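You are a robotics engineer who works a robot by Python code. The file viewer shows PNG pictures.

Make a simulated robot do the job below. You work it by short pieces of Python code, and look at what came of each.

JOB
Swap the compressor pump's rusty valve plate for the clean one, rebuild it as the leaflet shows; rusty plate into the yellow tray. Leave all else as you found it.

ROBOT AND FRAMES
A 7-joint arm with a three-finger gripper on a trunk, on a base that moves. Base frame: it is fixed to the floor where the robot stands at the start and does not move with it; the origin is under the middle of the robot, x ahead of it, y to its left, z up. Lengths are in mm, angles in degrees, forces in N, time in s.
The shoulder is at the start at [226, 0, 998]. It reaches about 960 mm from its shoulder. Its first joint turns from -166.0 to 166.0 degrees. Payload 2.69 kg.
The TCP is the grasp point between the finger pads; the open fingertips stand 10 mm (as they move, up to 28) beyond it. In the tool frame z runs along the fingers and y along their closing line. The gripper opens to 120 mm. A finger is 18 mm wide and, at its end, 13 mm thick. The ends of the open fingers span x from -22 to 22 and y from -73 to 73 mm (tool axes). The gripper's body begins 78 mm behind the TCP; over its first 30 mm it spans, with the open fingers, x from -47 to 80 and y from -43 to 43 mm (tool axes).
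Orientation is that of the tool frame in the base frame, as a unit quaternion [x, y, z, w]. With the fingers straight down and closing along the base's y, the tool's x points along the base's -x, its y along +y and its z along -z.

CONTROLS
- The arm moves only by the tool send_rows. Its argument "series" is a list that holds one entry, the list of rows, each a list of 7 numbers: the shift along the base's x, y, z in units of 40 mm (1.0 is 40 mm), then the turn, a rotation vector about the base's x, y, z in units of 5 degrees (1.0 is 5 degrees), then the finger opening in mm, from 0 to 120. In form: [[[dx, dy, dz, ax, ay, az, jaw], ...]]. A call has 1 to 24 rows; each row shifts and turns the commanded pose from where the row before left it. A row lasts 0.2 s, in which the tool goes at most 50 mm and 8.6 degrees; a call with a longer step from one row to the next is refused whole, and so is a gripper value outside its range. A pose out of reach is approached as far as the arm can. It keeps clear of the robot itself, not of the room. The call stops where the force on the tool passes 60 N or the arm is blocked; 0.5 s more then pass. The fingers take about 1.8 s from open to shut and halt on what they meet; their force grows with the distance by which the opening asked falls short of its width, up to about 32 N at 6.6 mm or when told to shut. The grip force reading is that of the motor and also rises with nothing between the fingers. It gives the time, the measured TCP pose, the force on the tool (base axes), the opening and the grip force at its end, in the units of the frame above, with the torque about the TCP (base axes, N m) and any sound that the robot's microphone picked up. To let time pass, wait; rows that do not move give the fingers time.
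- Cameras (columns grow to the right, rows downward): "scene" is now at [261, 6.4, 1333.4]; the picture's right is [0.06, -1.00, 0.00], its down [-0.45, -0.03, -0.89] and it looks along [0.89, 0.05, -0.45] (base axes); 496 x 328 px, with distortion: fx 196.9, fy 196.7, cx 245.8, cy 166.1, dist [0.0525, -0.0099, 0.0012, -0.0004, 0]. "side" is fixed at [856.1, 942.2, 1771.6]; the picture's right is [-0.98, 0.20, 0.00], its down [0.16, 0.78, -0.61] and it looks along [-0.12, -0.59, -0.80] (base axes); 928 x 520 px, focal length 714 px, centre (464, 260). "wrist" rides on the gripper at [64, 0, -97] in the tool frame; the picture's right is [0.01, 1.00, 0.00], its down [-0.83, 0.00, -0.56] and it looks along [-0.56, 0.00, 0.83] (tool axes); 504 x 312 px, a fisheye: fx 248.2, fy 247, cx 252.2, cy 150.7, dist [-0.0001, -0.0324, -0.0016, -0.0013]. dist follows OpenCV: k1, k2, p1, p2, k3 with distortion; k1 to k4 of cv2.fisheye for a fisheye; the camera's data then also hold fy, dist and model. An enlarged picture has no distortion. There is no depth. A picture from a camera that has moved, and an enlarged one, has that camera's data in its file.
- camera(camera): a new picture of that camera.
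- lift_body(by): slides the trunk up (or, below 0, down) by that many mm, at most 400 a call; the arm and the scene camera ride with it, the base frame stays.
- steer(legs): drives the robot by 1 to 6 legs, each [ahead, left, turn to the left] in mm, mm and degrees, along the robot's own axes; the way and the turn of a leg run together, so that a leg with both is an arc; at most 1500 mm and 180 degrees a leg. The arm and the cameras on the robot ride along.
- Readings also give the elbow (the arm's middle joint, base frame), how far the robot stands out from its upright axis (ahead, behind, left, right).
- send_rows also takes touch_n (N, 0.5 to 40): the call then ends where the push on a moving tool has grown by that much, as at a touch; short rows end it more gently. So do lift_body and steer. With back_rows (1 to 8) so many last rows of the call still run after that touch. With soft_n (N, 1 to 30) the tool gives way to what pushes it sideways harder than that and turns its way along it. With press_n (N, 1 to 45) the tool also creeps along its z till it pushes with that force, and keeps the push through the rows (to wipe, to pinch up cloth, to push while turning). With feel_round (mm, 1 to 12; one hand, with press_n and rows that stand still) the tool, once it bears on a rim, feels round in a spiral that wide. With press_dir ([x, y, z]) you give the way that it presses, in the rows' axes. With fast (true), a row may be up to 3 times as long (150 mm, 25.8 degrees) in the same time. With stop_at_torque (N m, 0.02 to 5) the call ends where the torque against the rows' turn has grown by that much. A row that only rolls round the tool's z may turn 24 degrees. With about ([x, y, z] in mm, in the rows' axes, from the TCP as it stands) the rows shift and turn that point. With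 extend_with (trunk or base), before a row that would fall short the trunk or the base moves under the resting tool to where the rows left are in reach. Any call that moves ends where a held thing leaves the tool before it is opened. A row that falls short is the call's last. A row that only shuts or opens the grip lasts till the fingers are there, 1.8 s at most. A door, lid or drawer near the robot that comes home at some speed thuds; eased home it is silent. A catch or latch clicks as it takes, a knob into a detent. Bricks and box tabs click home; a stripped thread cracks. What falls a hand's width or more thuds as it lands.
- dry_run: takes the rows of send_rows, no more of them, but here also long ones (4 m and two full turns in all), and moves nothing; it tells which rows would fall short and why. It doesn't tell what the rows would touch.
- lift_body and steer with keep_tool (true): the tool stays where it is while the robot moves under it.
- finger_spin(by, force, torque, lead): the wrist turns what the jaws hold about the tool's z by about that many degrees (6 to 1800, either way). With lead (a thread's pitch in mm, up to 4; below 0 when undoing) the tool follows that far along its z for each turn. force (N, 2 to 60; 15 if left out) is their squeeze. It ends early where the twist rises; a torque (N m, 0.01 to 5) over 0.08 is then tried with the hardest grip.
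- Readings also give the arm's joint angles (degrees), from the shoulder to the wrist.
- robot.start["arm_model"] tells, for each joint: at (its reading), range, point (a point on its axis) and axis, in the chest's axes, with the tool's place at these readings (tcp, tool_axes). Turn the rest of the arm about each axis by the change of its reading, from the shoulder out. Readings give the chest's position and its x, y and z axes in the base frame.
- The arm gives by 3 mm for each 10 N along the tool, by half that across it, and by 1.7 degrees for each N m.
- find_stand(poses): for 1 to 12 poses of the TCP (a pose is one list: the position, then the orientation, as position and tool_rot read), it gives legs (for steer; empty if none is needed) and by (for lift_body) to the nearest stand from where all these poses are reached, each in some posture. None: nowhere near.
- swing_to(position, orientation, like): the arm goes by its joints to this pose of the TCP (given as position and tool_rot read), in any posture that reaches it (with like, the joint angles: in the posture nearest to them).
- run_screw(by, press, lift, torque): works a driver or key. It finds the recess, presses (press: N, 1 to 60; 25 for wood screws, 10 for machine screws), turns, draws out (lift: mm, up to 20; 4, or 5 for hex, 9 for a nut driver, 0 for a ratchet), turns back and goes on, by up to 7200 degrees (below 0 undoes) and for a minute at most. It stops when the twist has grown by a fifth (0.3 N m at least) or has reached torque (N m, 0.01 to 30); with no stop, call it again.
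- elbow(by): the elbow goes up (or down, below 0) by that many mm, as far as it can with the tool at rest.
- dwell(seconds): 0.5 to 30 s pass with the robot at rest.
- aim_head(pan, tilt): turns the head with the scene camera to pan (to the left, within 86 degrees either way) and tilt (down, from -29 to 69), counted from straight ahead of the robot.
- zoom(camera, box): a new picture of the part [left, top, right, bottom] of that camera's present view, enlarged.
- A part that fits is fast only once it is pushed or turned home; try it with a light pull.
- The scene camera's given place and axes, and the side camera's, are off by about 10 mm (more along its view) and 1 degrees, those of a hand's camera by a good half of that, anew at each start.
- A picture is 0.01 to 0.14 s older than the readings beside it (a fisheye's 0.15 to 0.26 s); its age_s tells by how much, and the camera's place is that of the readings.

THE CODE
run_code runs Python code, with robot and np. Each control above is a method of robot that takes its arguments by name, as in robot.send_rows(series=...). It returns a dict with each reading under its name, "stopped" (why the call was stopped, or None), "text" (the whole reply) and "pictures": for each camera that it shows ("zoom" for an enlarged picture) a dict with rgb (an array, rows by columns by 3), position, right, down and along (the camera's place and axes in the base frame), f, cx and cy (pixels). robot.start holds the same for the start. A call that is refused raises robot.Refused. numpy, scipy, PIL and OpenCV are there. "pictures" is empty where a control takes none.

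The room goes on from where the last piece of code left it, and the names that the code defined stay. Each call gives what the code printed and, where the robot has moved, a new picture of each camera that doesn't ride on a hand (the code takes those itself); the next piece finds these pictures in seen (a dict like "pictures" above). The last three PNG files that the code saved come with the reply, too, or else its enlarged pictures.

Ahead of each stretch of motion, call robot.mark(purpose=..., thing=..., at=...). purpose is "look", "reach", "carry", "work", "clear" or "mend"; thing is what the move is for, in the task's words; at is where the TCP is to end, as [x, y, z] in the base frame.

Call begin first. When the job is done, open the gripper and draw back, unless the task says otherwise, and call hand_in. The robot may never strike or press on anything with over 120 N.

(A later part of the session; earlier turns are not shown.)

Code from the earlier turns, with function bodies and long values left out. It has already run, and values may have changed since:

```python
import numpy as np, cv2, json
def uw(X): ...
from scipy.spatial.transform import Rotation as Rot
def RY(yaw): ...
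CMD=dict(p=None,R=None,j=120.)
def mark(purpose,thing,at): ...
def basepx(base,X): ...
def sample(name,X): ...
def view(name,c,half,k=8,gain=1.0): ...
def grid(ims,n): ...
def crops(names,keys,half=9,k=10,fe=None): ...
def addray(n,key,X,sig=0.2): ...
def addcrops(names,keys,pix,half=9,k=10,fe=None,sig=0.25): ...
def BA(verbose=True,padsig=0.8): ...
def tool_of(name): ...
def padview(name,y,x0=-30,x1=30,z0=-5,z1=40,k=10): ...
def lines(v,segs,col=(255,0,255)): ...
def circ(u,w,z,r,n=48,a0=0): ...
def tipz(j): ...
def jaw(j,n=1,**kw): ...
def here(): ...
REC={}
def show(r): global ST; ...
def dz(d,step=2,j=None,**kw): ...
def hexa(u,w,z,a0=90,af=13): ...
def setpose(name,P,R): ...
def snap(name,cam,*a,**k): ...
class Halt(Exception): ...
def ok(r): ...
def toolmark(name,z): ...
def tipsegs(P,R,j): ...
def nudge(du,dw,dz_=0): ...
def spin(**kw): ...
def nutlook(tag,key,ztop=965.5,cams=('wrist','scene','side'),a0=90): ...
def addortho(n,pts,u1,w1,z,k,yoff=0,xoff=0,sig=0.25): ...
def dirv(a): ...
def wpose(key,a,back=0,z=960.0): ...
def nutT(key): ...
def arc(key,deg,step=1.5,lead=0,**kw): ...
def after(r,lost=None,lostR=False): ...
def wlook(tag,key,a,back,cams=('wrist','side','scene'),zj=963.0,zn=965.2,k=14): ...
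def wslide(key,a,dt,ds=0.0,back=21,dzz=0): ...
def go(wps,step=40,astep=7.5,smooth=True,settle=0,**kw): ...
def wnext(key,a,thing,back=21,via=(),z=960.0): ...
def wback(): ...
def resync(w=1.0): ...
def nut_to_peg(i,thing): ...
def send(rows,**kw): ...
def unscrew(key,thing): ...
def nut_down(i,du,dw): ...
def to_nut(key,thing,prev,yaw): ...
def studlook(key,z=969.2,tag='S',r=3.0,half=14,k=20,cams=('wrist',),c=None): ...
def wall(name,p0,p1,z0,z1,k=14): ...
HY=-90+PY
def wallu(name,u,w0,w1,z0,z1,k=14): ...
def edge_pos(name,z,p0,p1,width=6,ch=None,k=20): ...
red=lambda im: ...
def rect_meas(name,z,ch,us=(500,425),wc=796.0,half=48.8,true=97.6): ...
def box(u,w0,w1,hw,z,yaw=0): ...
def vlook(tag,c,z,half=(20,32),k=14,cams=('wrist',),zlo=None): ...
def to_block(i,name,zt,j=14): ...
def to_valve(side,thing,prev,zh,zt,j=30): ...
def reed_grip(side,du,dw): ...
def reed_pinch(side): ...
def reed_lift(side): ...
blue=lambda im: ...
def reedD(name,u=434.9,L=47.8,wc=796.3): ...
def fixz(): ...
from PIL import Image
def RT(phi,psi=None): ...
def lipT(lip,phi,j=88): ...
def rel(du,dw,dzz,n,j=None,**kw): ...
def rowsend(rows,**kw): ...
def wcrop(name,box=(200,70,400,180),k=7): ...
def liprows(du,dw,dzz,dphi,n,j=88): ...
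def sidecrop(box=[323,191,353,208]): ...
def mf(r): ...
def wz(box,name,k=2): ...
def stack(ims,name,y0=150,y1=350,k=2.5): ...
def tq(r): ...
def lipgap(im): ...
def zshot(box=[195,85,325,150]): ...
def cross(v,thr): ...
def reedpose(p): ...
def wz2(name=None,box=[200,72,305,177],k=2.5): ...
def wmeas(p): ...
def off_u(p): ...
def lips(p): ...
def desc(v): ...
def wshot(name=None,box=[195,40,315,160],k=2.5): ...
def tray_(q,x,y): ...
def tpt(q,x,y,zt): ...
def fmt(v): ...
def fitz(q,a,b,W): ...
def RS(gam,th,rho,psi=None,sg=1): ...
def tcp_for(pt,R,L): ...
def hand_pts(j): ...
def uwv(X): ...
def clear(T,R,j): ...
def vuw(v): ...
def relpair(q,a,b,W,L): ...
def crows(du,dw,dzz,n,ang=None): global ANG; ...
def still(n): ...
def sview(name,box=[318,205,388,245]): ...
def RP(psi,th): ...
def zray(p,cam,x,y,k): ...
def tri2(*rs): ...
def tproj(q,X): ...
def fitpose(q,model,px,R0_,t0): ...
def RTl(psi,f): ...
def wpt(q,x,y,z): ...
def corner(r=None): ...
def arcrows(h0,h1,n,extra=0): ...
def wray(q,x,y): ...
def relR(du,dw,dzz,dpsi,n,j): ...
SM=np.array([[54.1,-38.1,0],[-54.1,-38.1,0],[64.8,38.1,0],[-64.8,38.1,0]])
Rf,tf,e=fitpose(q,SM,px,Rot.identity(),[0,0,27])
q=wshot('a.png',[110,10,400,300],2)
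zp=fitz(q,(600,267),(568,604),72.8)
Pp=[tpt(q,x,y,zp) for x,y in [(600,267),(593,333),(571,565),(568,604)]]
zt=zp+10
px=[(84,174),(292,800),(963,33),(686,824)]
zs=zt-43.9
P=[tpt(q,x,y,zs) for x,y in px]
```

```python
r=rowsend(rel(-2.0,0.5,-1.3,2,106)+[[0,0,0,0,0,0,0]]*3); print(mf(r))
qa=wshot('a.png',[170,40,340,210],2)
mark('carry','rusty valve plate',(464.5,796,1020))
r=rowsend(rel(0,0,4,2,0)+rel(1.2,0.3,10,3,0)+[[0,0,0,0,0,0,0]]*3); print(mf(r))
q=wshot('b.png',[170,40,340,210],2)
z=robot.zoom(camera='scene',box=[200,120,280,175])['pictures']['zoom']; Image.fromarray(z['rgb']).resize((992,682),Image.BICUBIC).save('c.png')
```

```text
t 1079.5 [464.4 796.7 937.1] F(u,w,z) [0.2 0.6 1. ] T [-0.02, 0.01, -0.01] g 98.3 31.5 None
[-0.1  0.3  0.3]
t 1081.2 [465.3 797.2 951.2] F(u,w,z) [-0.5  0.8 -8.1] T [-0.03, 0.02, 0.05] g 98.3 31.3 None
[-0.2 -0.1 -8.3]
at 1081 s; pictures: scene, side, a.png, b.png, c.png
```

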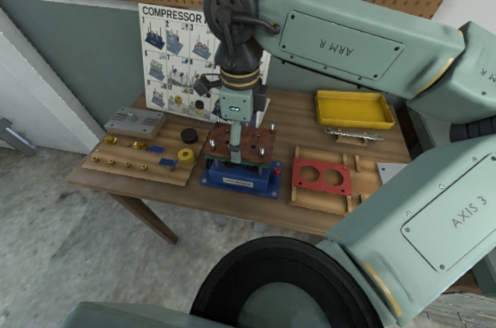

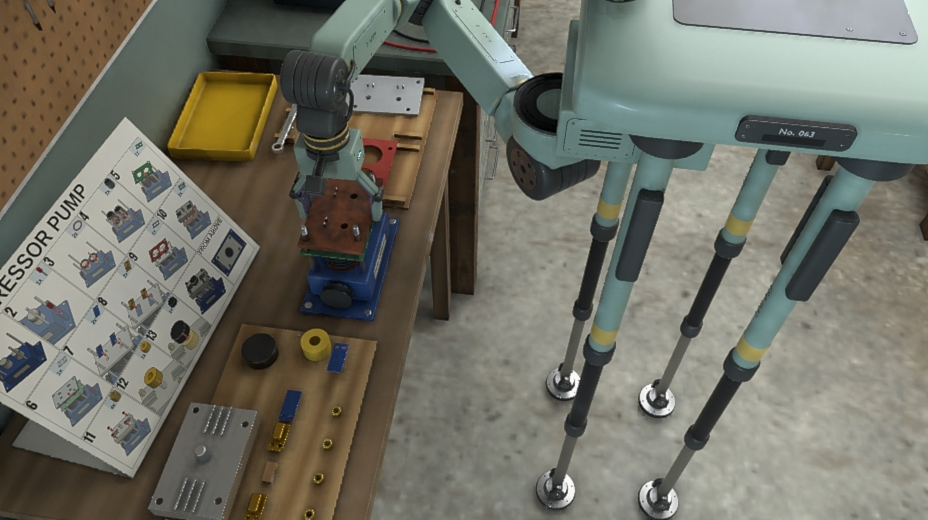

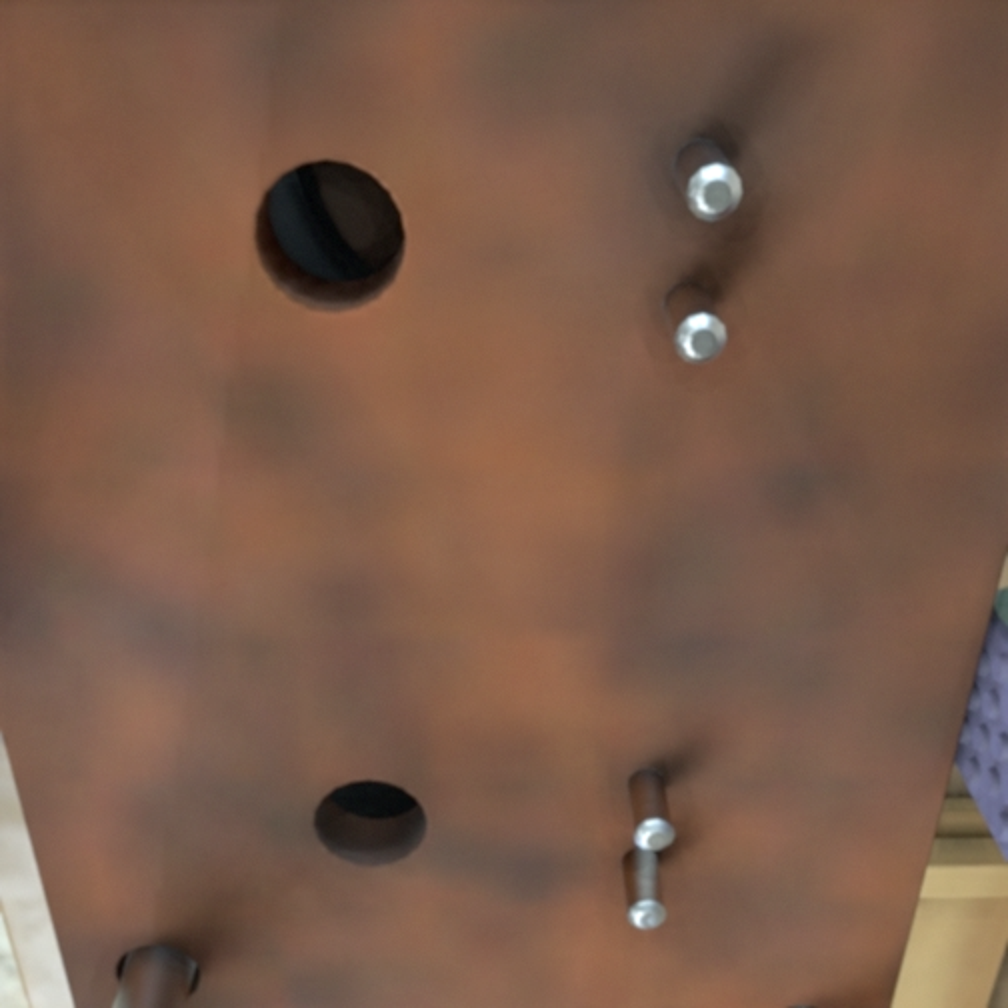

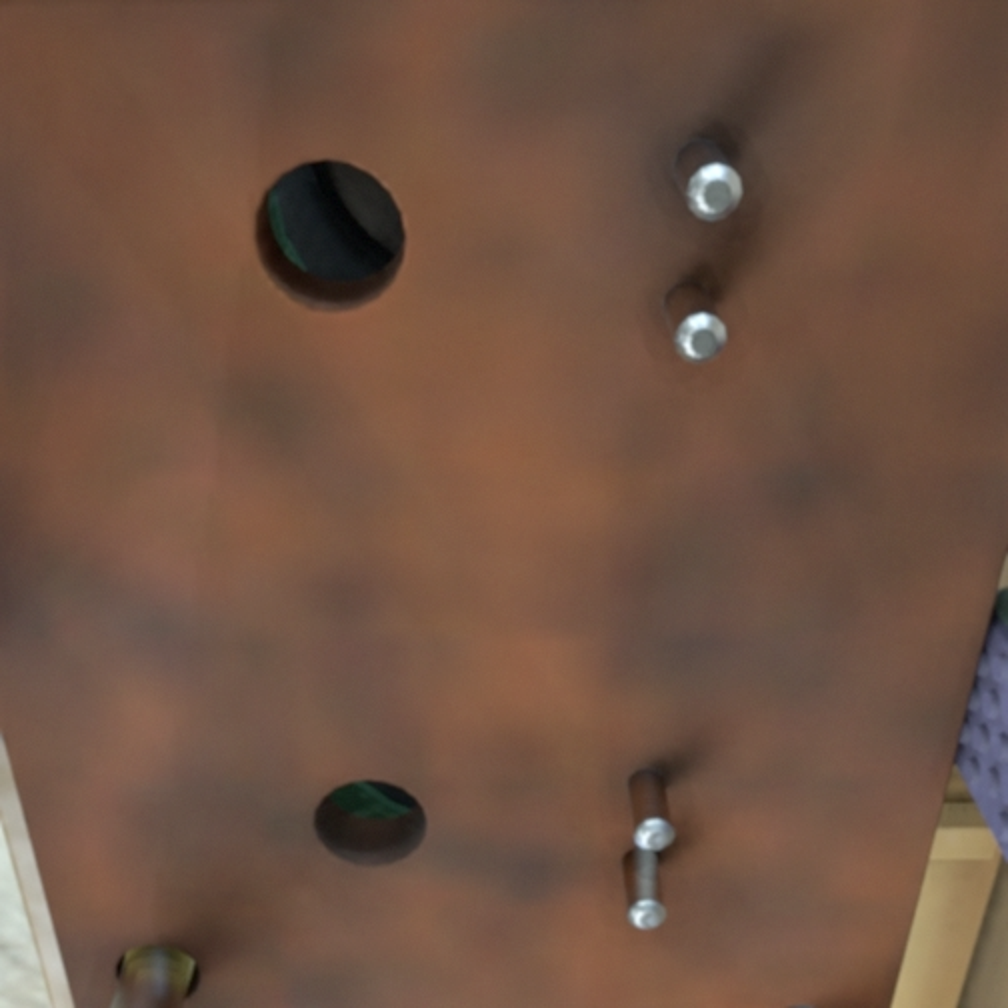

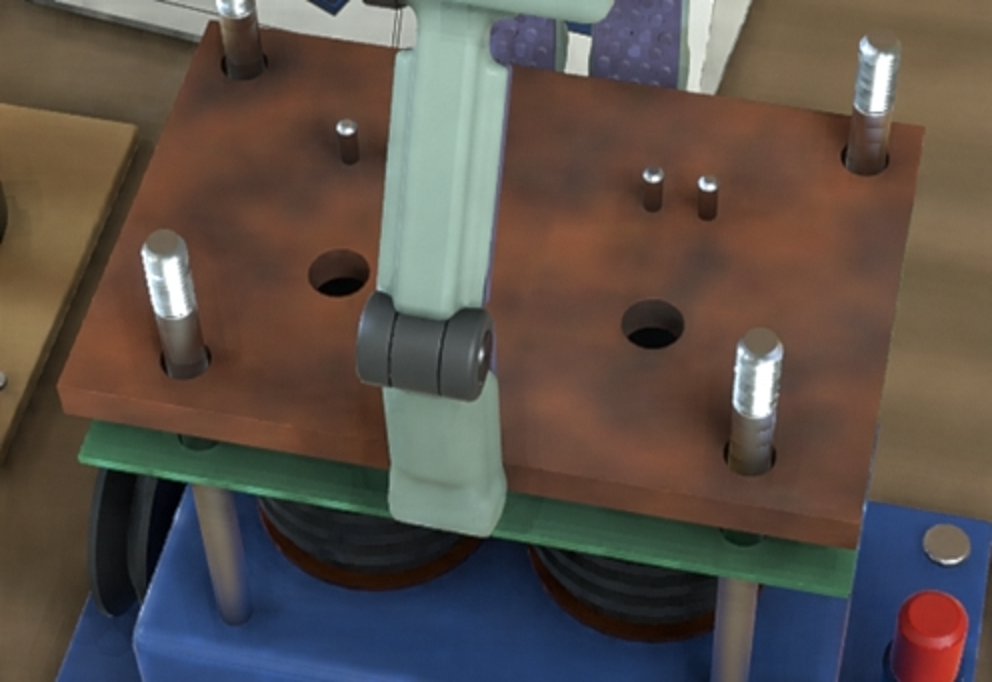

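```python
r=rowsend(rel(0,0,32,9,0)+[[0,0,0,0,0,0,0]]*3,touch_n=5); print(r.get('mean force'))
q=wshot('b.png',[170,40,340,210],2)
z=robot.zoom(camera='scene',box=[200,115,280,170])['pictures']['zoom']; Image.fromarray(z['rgb']).resize((992,682),Image.BICUBIC).save('c.png')
```

```text
t 1083.8 [463.8 797.7 983.3] F(u,w,z) [-0.2  0.3 -7.7] T [-0.03, 0.01, -0.01] g 98.3 31.6 None
[-0.26, -0.19, -8.46]
at 1084 s; pictures: scene, side, b.png, c.png
```

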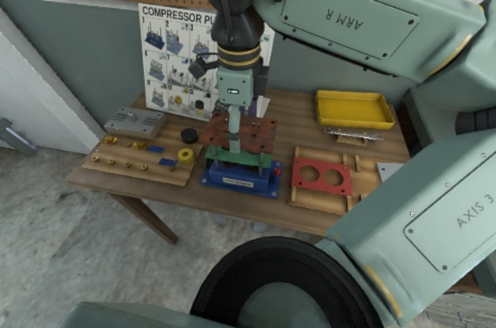

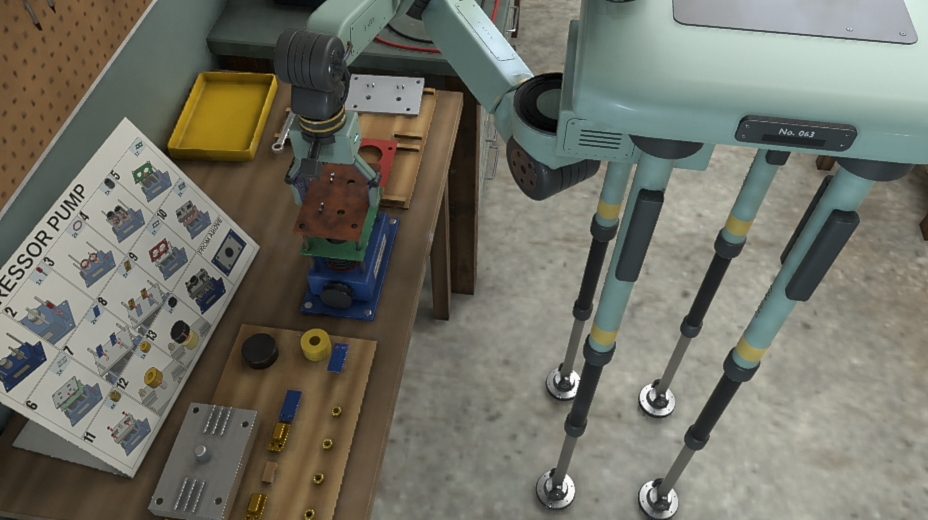

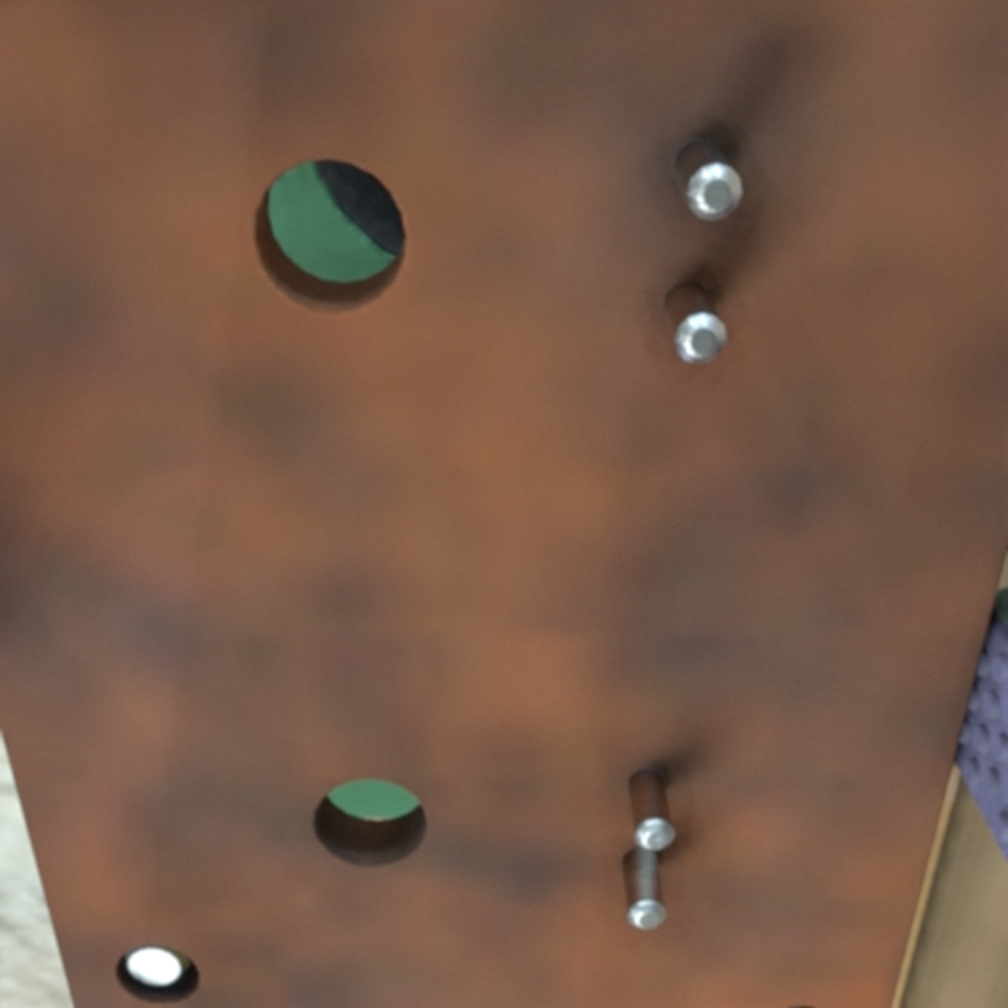

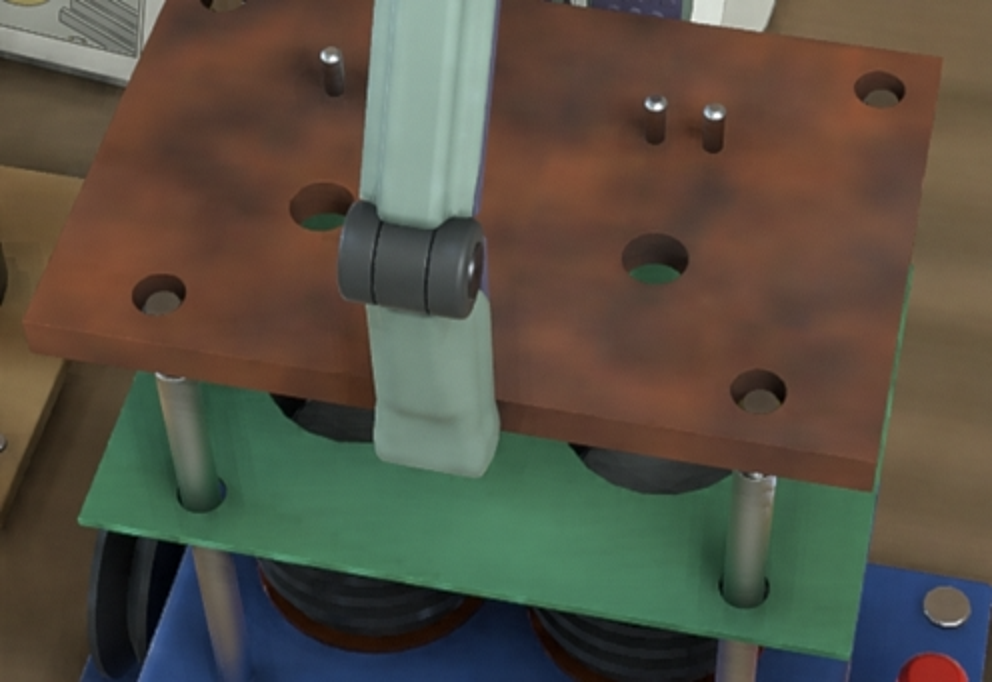

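```python
REC['plate_top']=(uw(q['tp']),q['tR'],uw(CMD['p'])); print(REC['plate_top'][0])
r=rowsend(rel(0,0,20,6,0)+[[0,0,0,0,0,0,0]]*3,touch_n=5); print(r.get('mean force'))
q=wshot('b.png',[170,40,340,210],2)
```

```text
[464.3 797.7 983.7]
t 1085.8 [ 466.5  797.2 1004.8] F(u,w,z) [ 0.   1.  -8.8] T [-0.01, -0.01, 0.01] g 98.3 31.8 None
[0.07, -0.16, -8.43]
at 1086 s; pictures: scene, side, b.png
```

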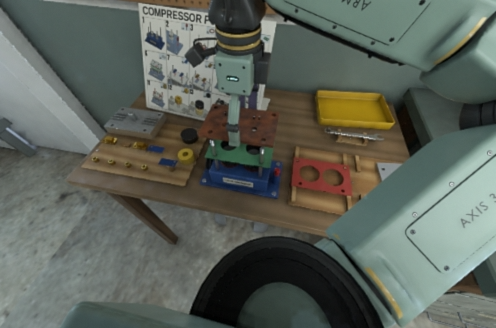

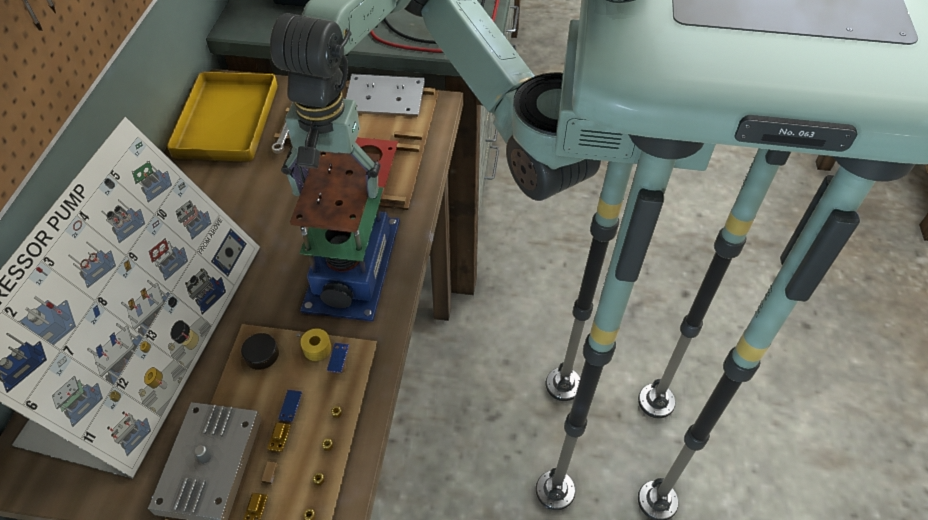

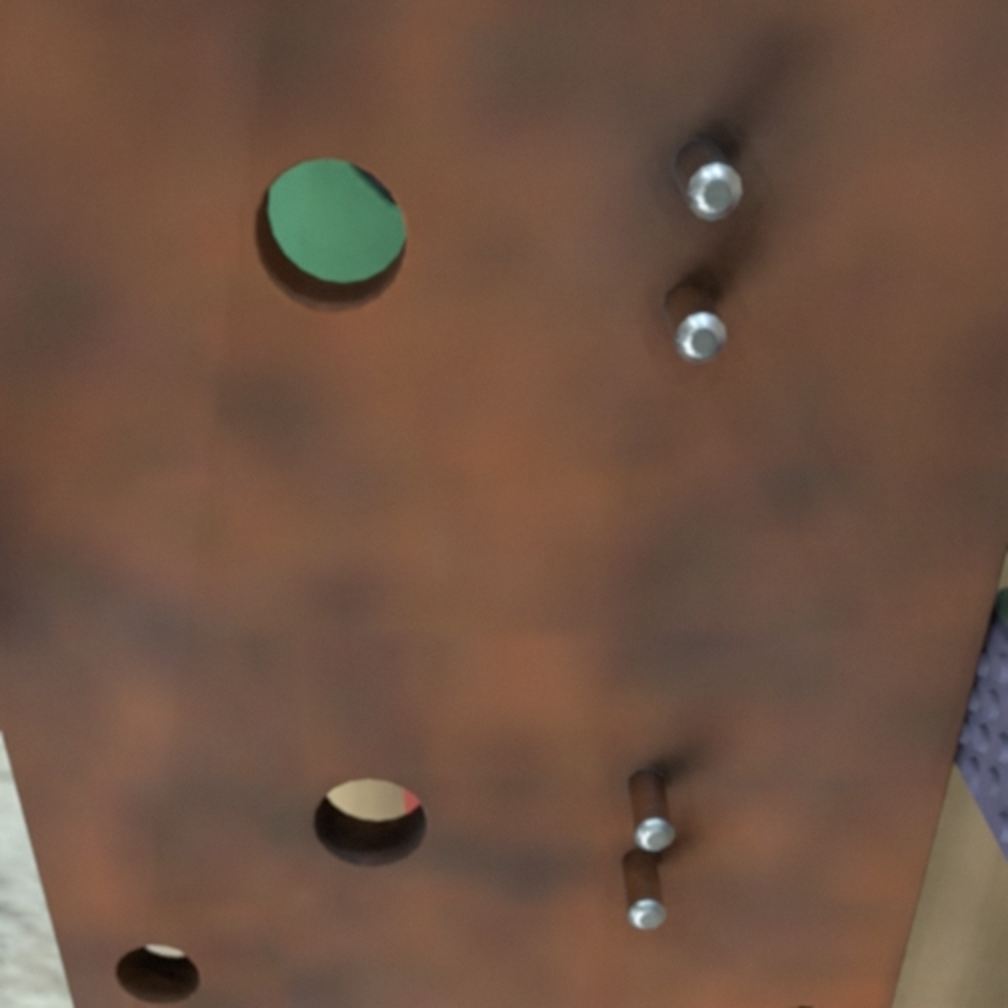

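```python
CMD['R']=RY(HY-0.5); CMD['j']=0
mark('carry','rusty valve plate',(145.5,1130,826))
wps=[((450,799,1010),RY(HY),0,12),((300,850,1002),RY(-89),0,24),((215,930,925),RY(-87.5),0,26),((160,1065,888),RY(-86),0,26),((146,1125,876),RY(-85.5),0,20),((145.5,1129,862),RY(-85.5),0,10)]
r=go(wps,settle=3)
q=wshot('a.png',[60,0,440,312],2)
print(uw(q['tp']))
sview('b.png',[150,40,310,175])
```

```text
t1091.6 read [151.2, 1095.1, 881.5] F [0.1, 0.1, -9.3] T [-0.02, -0.03, -0.01] g 98.3 31.6 J [49, 100, -86, 60, -83, 98, -83]
    est [153.0, 1095.0, 882.0] rot [0.0, 0.0, -85.75] (loaded)
t1093.3 read [144.4, 1128.3, 860.9] F [-0.5, -0.0, -8.9] T [0.0, -0.02, -0.01] g 98.3 31.4 J [42, 98, -88, 46, -85, 97, -90]
    mean force: [0.03, -0.07, -8.55]
    est [145.5, 1129.0, 862.0] rot [0.0, 0.0, -85.5] (loaded)
[ 142.6 1127.5  861.7]
at 1093 s; pictures: scene, side, a.png, b.png
```

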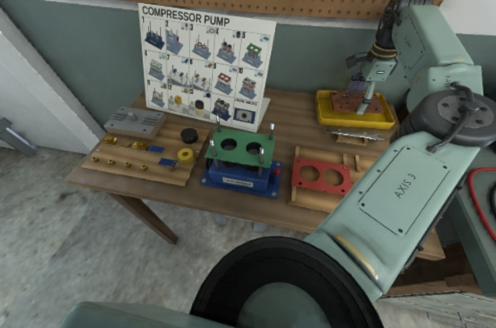

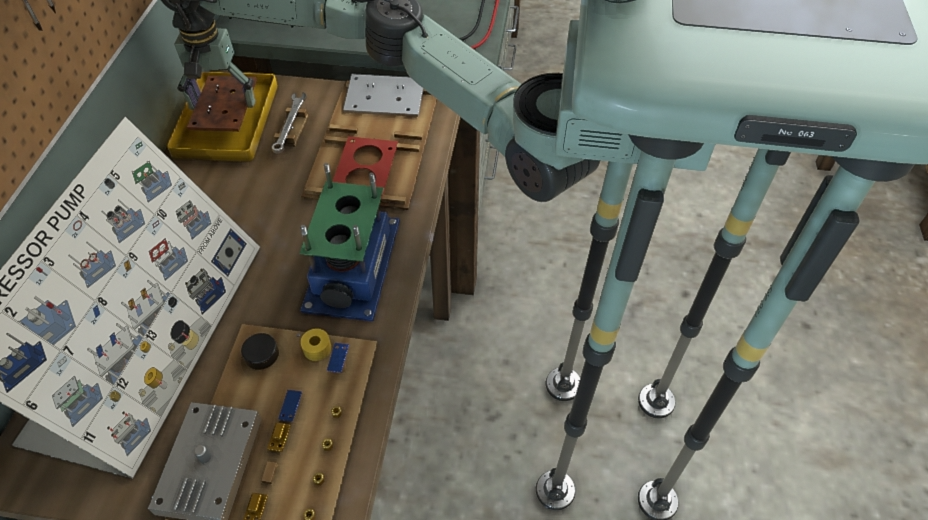

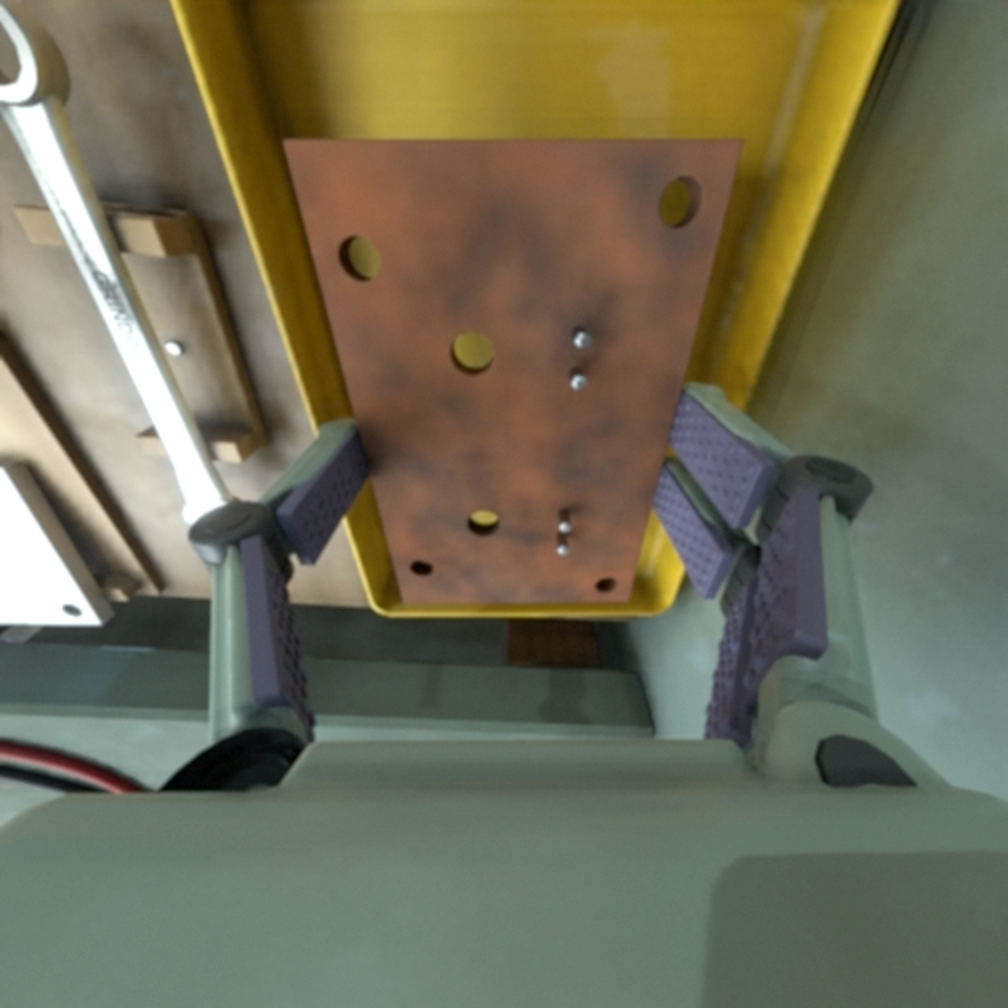

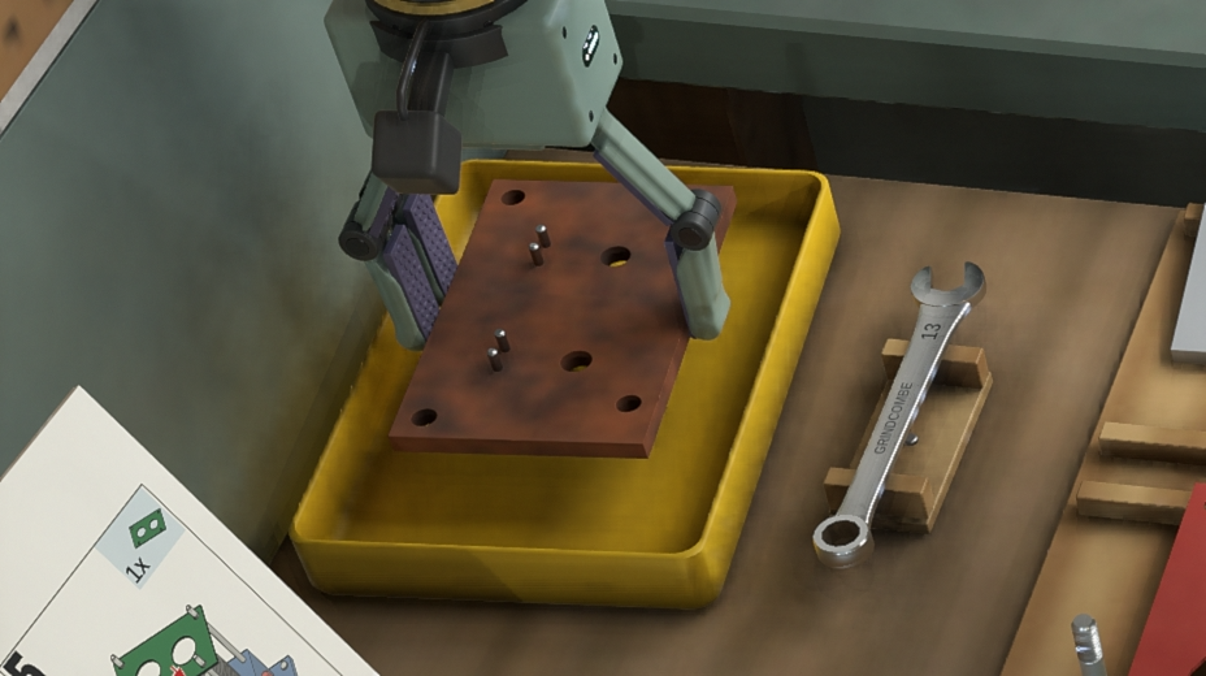

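```python
zr=q['tp'][2]-826
print([fmt(tpt(q,x,y,zr)) for x,y in [(176,0),(316,430),(897,0),(746,415),(500,615)]])
for n,(x,y) in dict(c1=(283,140),c2=(744,140),c3=(404,603),c4=(629,600),FL=(360,258),RL=(679,202),FR=(421,568),RR=(605,584),pL=(472,352),pR=(483,522)).items(): print(n,fmt(tpt(q,x,y,14.3)))
print([fmt(tpt(q,x,y,4.3)) for x,y in [(582,340),(578,381),(565,527),(562,550)]])
```

```text
['[102.50, -75.66, 35.67]', '[-3.29, -75.31, 35.67]', '[104.28, 84.88, 35.67]', '[3.42, 86.39, 35.67]', '[-115.92, -7.46, 35.67]']
c1 [76.58, -50.27, 14.30]
c2 [77.50, 48.74, 14.30]
c3 [-77.67, -48.86, 14.30]
c4 [-76.09, 50.99, 14.30]
FL [54.82, -38.74, 14.30]
RL [66.60, 37.38, 14.30]
FR [-55.34, -38.38, 14.30]
RR [-65.43, 38.79, 14.30]
pL [32.12, -12.47, 14.30]
pR [-30.59, -11.95, 14.30]
['[38.05, 16.36, 4.30]', '[27.45, 16.41, 4.30]', '[-24.24, 17.12, 4.30]', '[-35.22, 16.93, 4.30]']
at 1093 s; pictures: none, as the robot has not moved
```

```python
r=rowsend(rel(0.5,3.5,-26,3,0)+rel(0,0,-4,1,0))
r=rowsend(rel(0,0,-14,8,0),touch_n=7)
r=rowsend([[0,0,0,0,0,0,0]]*3); print(mf(r))
sview('b.png',[150,40,310,175])
```

```text
t 1094.4 [ 144.5 1131.7  830.2] F(u,w,z) [-0.7 -0.9 -8.1] T [0.01, -0.03, 0.0] g 98.3 31.6 None
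t 1096.5 [ 142.9 1132.3  823.9] F(u,w,z) [ 0.   0.3 -7.5] T [-0.06, 0.06, -0.02] g 98.3 31.1 stopped in row 8: the force on the tool changed by as much as was asked; the commanded pose now lies on the row's line, as far along as the tool got
t 1097.2 [ 142.9 1132.3  823.9] F(u,w,z) [ 0.   0.9 -7.9] T [0.03, -0.09, 0.02] g 98.3 31.5 None
[ 0.4  0.4 -7.2]
at 1097 s; pictures: scene, side, b.png
```

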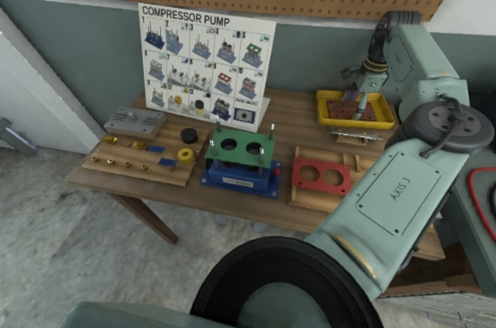

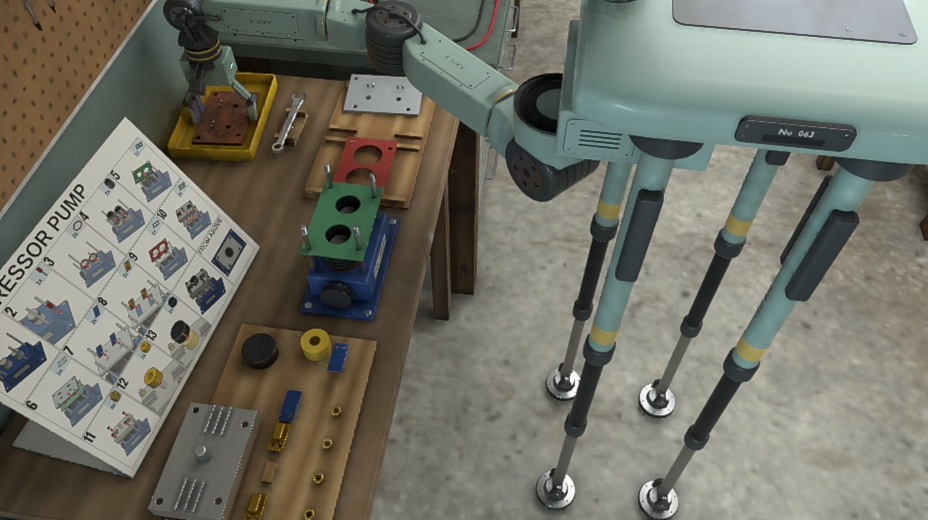

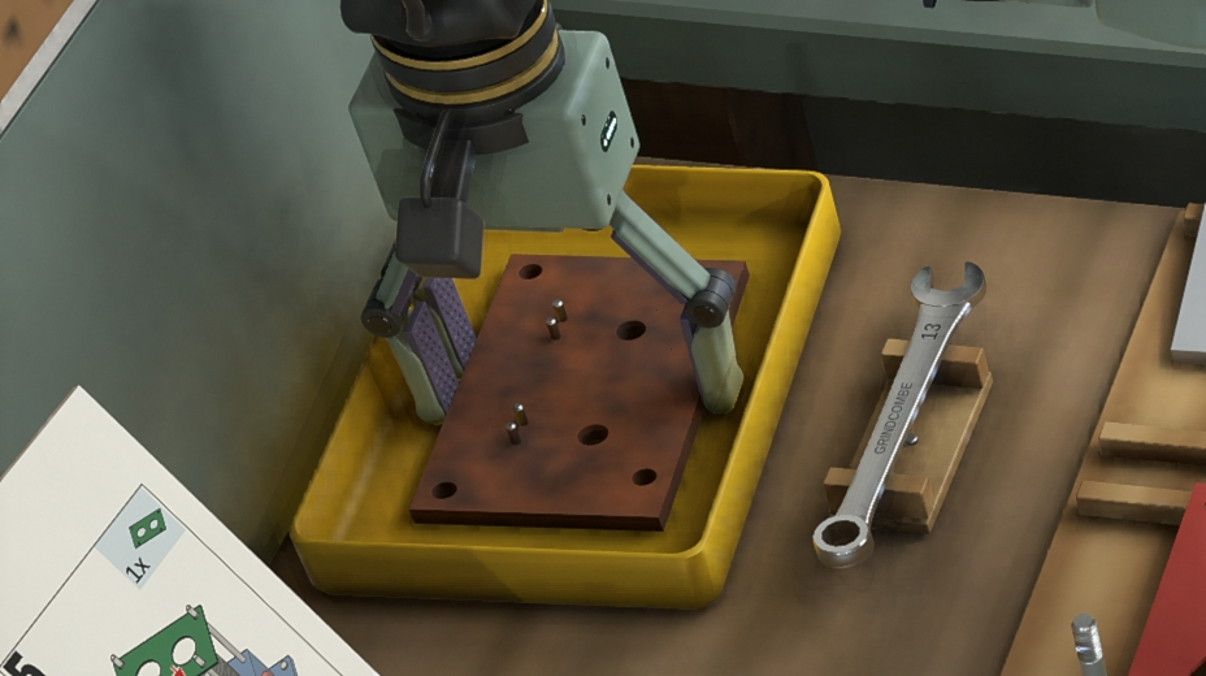

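```python
r=rowsend(rel(0,0,-2,2,0)+[[0,0,0,0,0,0,0]]); 
mark('clear','rusty valve plate',(144,1130,880))
r=rowsend([[0,0,0,0,0,0,105]]*2); print(r['text'][-200:])
z=robot.zoom(camera='side',box=[320,65,450,150])['pictures']['zoom']; Image.fromarray(z['rgb']).save('b.png'); ZS=z
z=robot.zoom(camera='scene',box=[125,0,285,125])['pictures']['zoom']; Image.fromarray(z['rgb']).resize((992,775),Image.BICUBIC).save('c.png')
sview('a.png',[290,170,400,275])
```

```text
t 1097.9 [ 144.5 1131.5  822.9] F(u,w,z) [ 0.7  0.1 -2.7] T [-0.04, -0.08, 0.02] g 98.3 31.3 None
t 1099.7 [ 143.6 1132.5  821.5] F(u,w,z) [-0.2  0.4 -0.6] T [0.01, -0.01, -0.01] g 104.5 0.0 None
.0, 262.3, -19.3]
stands out: [954.0, 306.0, 306.0, 306.0]
chest position: [479.1, 222.3, 998.7]
chest axes: [[0.943, -0.3329, 0.0], [0.3329, 0.943, 0.0], [0.0, 0.0, 1.0]]
head pan, tilt: [13.9, 55.1]
at 1100 s; pictures: scene, side, b.png, c.png, a.png
```

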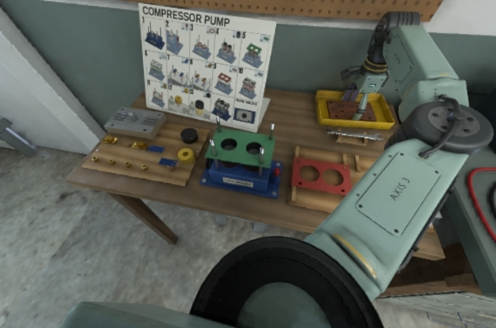

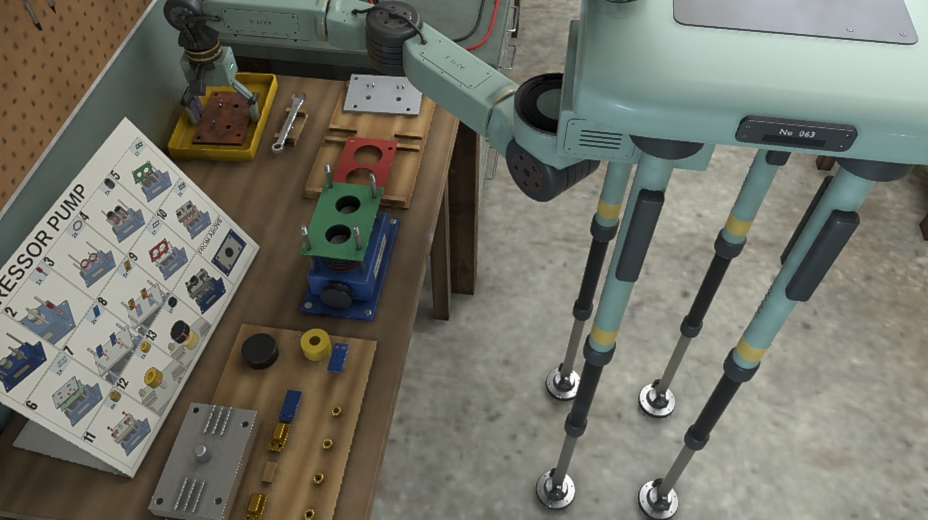

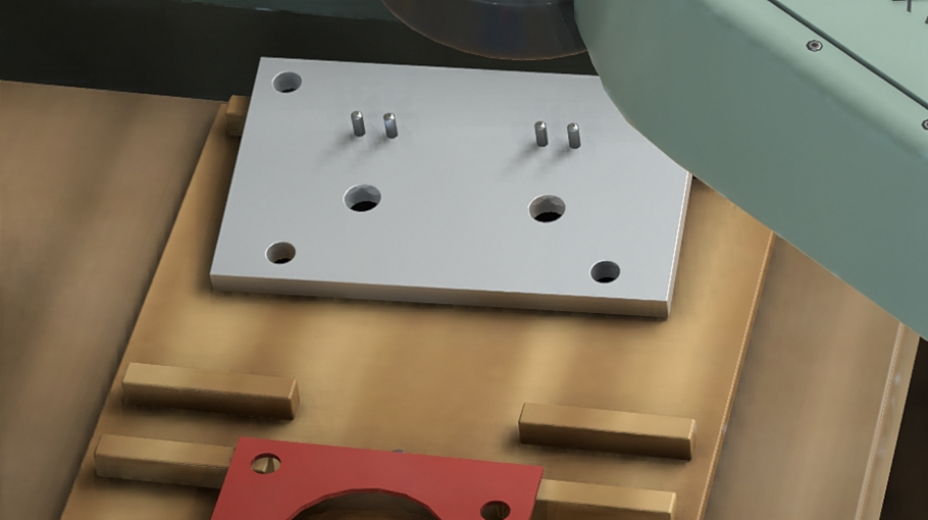

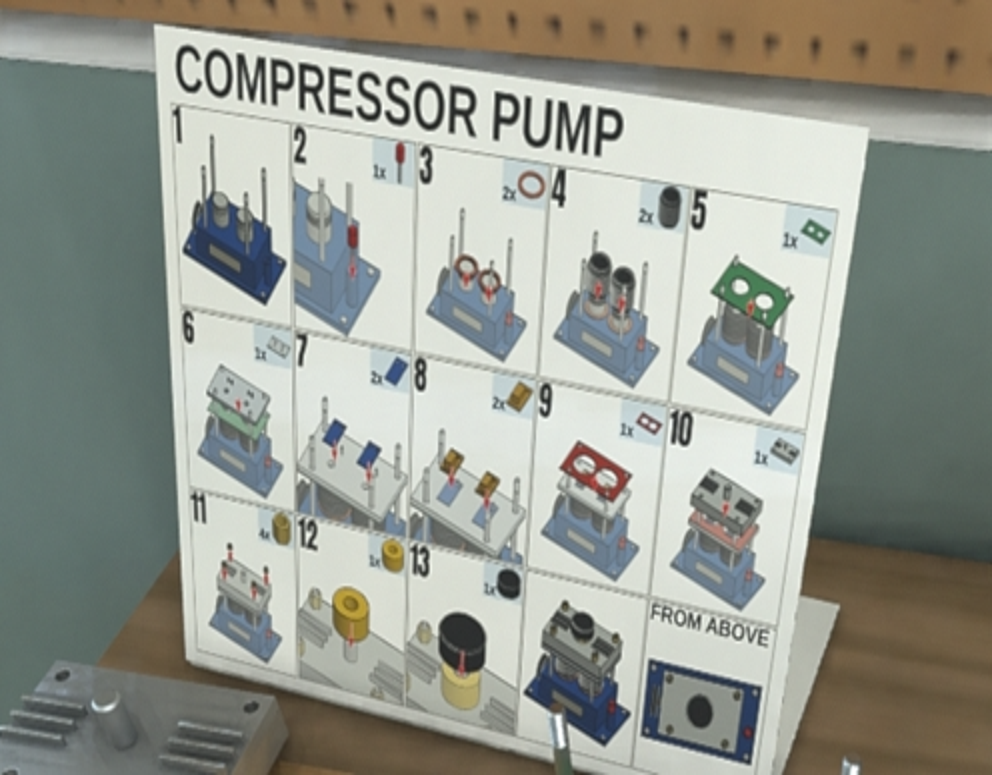

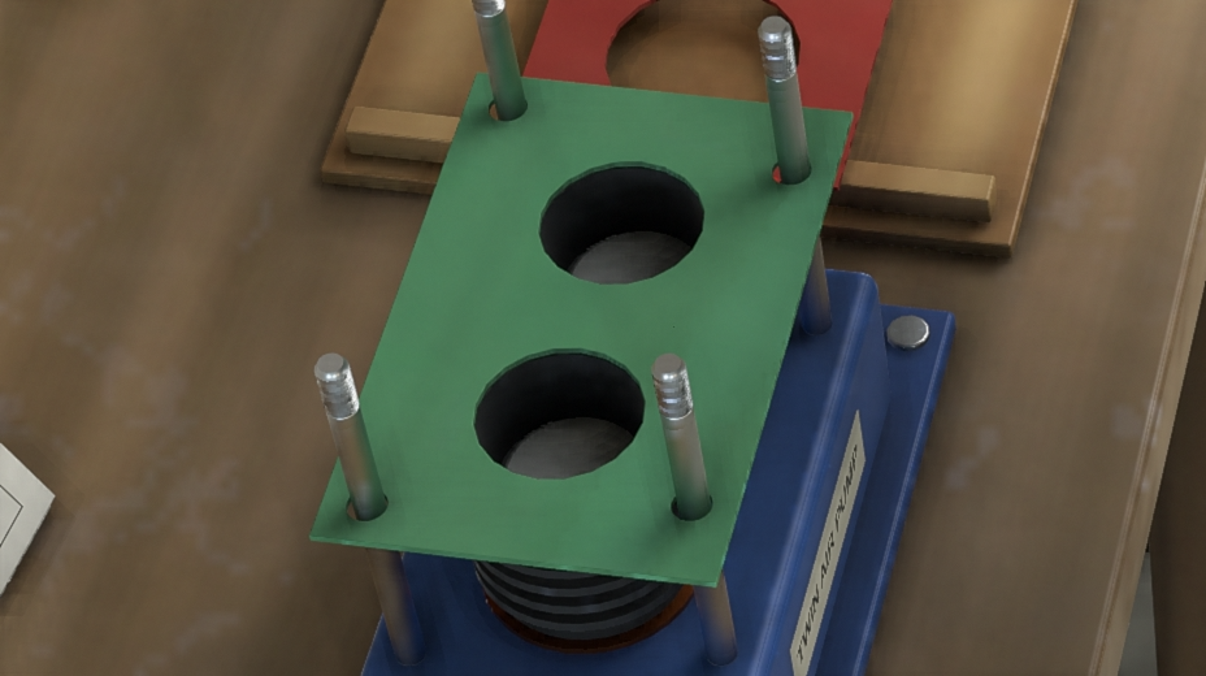

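```python
z=robot.zoom(camera='side',box=[190,0,520,120])['pictures']['zoom']; Image.fromarray(z['rgb']).save('b.png'); ZS=z; print(z['rgb'].shape)
z=robot.zoom(camera='scene',box=[380,70,496,300])['pictures']['zoom']; Image.fromarray(z['rgb']).resize((992,int(z['rgb'].shape[0]*2)),Image.BICUBIC).save('c.png'); ZC=z; print(z['rgb'].shape)
```

```text
(520, 928, 3)
(324, 496, 3)
at 1100 s; pictures: b.png, c.png
```

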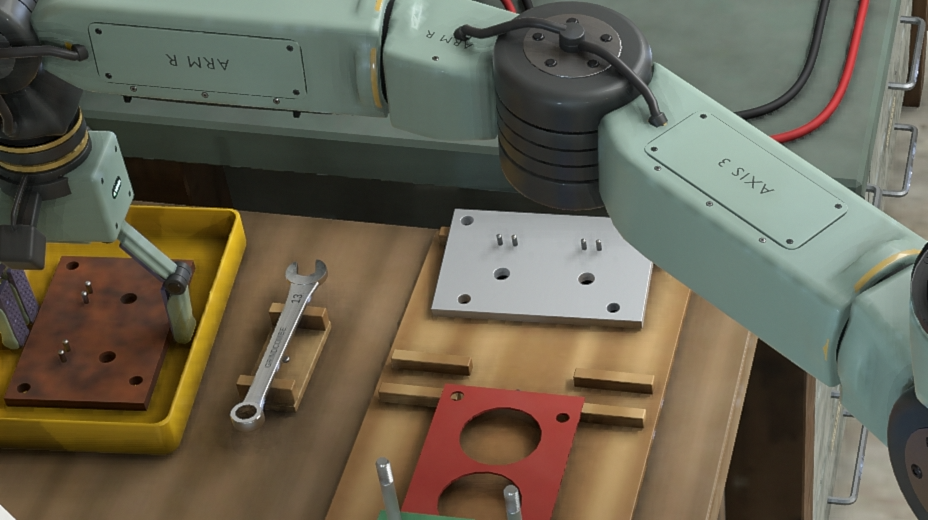

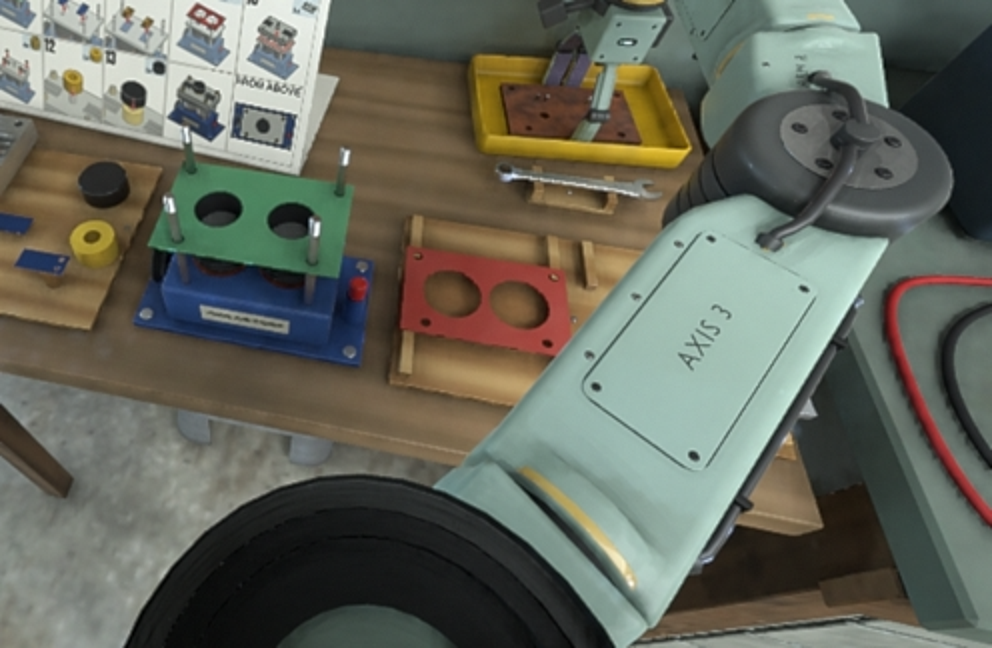

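```python
o,d1=zray(ZS,'side',200,124,1); _,d2=zray(ZS,'side',850,187,1); n=np.cross(d1,d2)
for px in [(860,375),(948,618)]:
    oc,dc=zray(ZC,'scene',*px,2); t=((o-oc)@n)/(dc@n); print(uw(oc+dc*t))
Rp=RY(-177.3)
for s in (7.3,-7.3):
    R=Rp*Rot.from_rotvec([s,0,0],degrees=True); print(s,fmt(vuw(R.apply([0,0,1]))),fmt(vuw(R.apply([0,1,0]))))
```

```text
[-18.  775.  862.1]
[ 10.9 602.3 882.5]
7.3 [0.13, -0.01, -0.99] [-0.99, 0.05, -0.13]
-7.3 [-0.13, 0.01, -0.99] [-0.99, 0.05, 0.13]
at 1100 s; pictures: none, as the robot has not moved
```

```python
z=robot.zoom(camera='side',box=[450,30,540,110])['pictures']['zoom']; Image.fromarray(z['rgb']).save('b.png'); ZS=z
z=robot.zoom(camera='scene',box=[440,220,496,290])['pictures']['zoom']; Image.fromarray(z['rgb']).resize((992,int(z['rgb'].shape[0]*2)),Image.BICUBIC).save('c.png'); ZC=z
q=wshot('a.png',[130,130,400,300],2)
```

```text
at 1100 s; pictures: b.png, c.png, a.png
```

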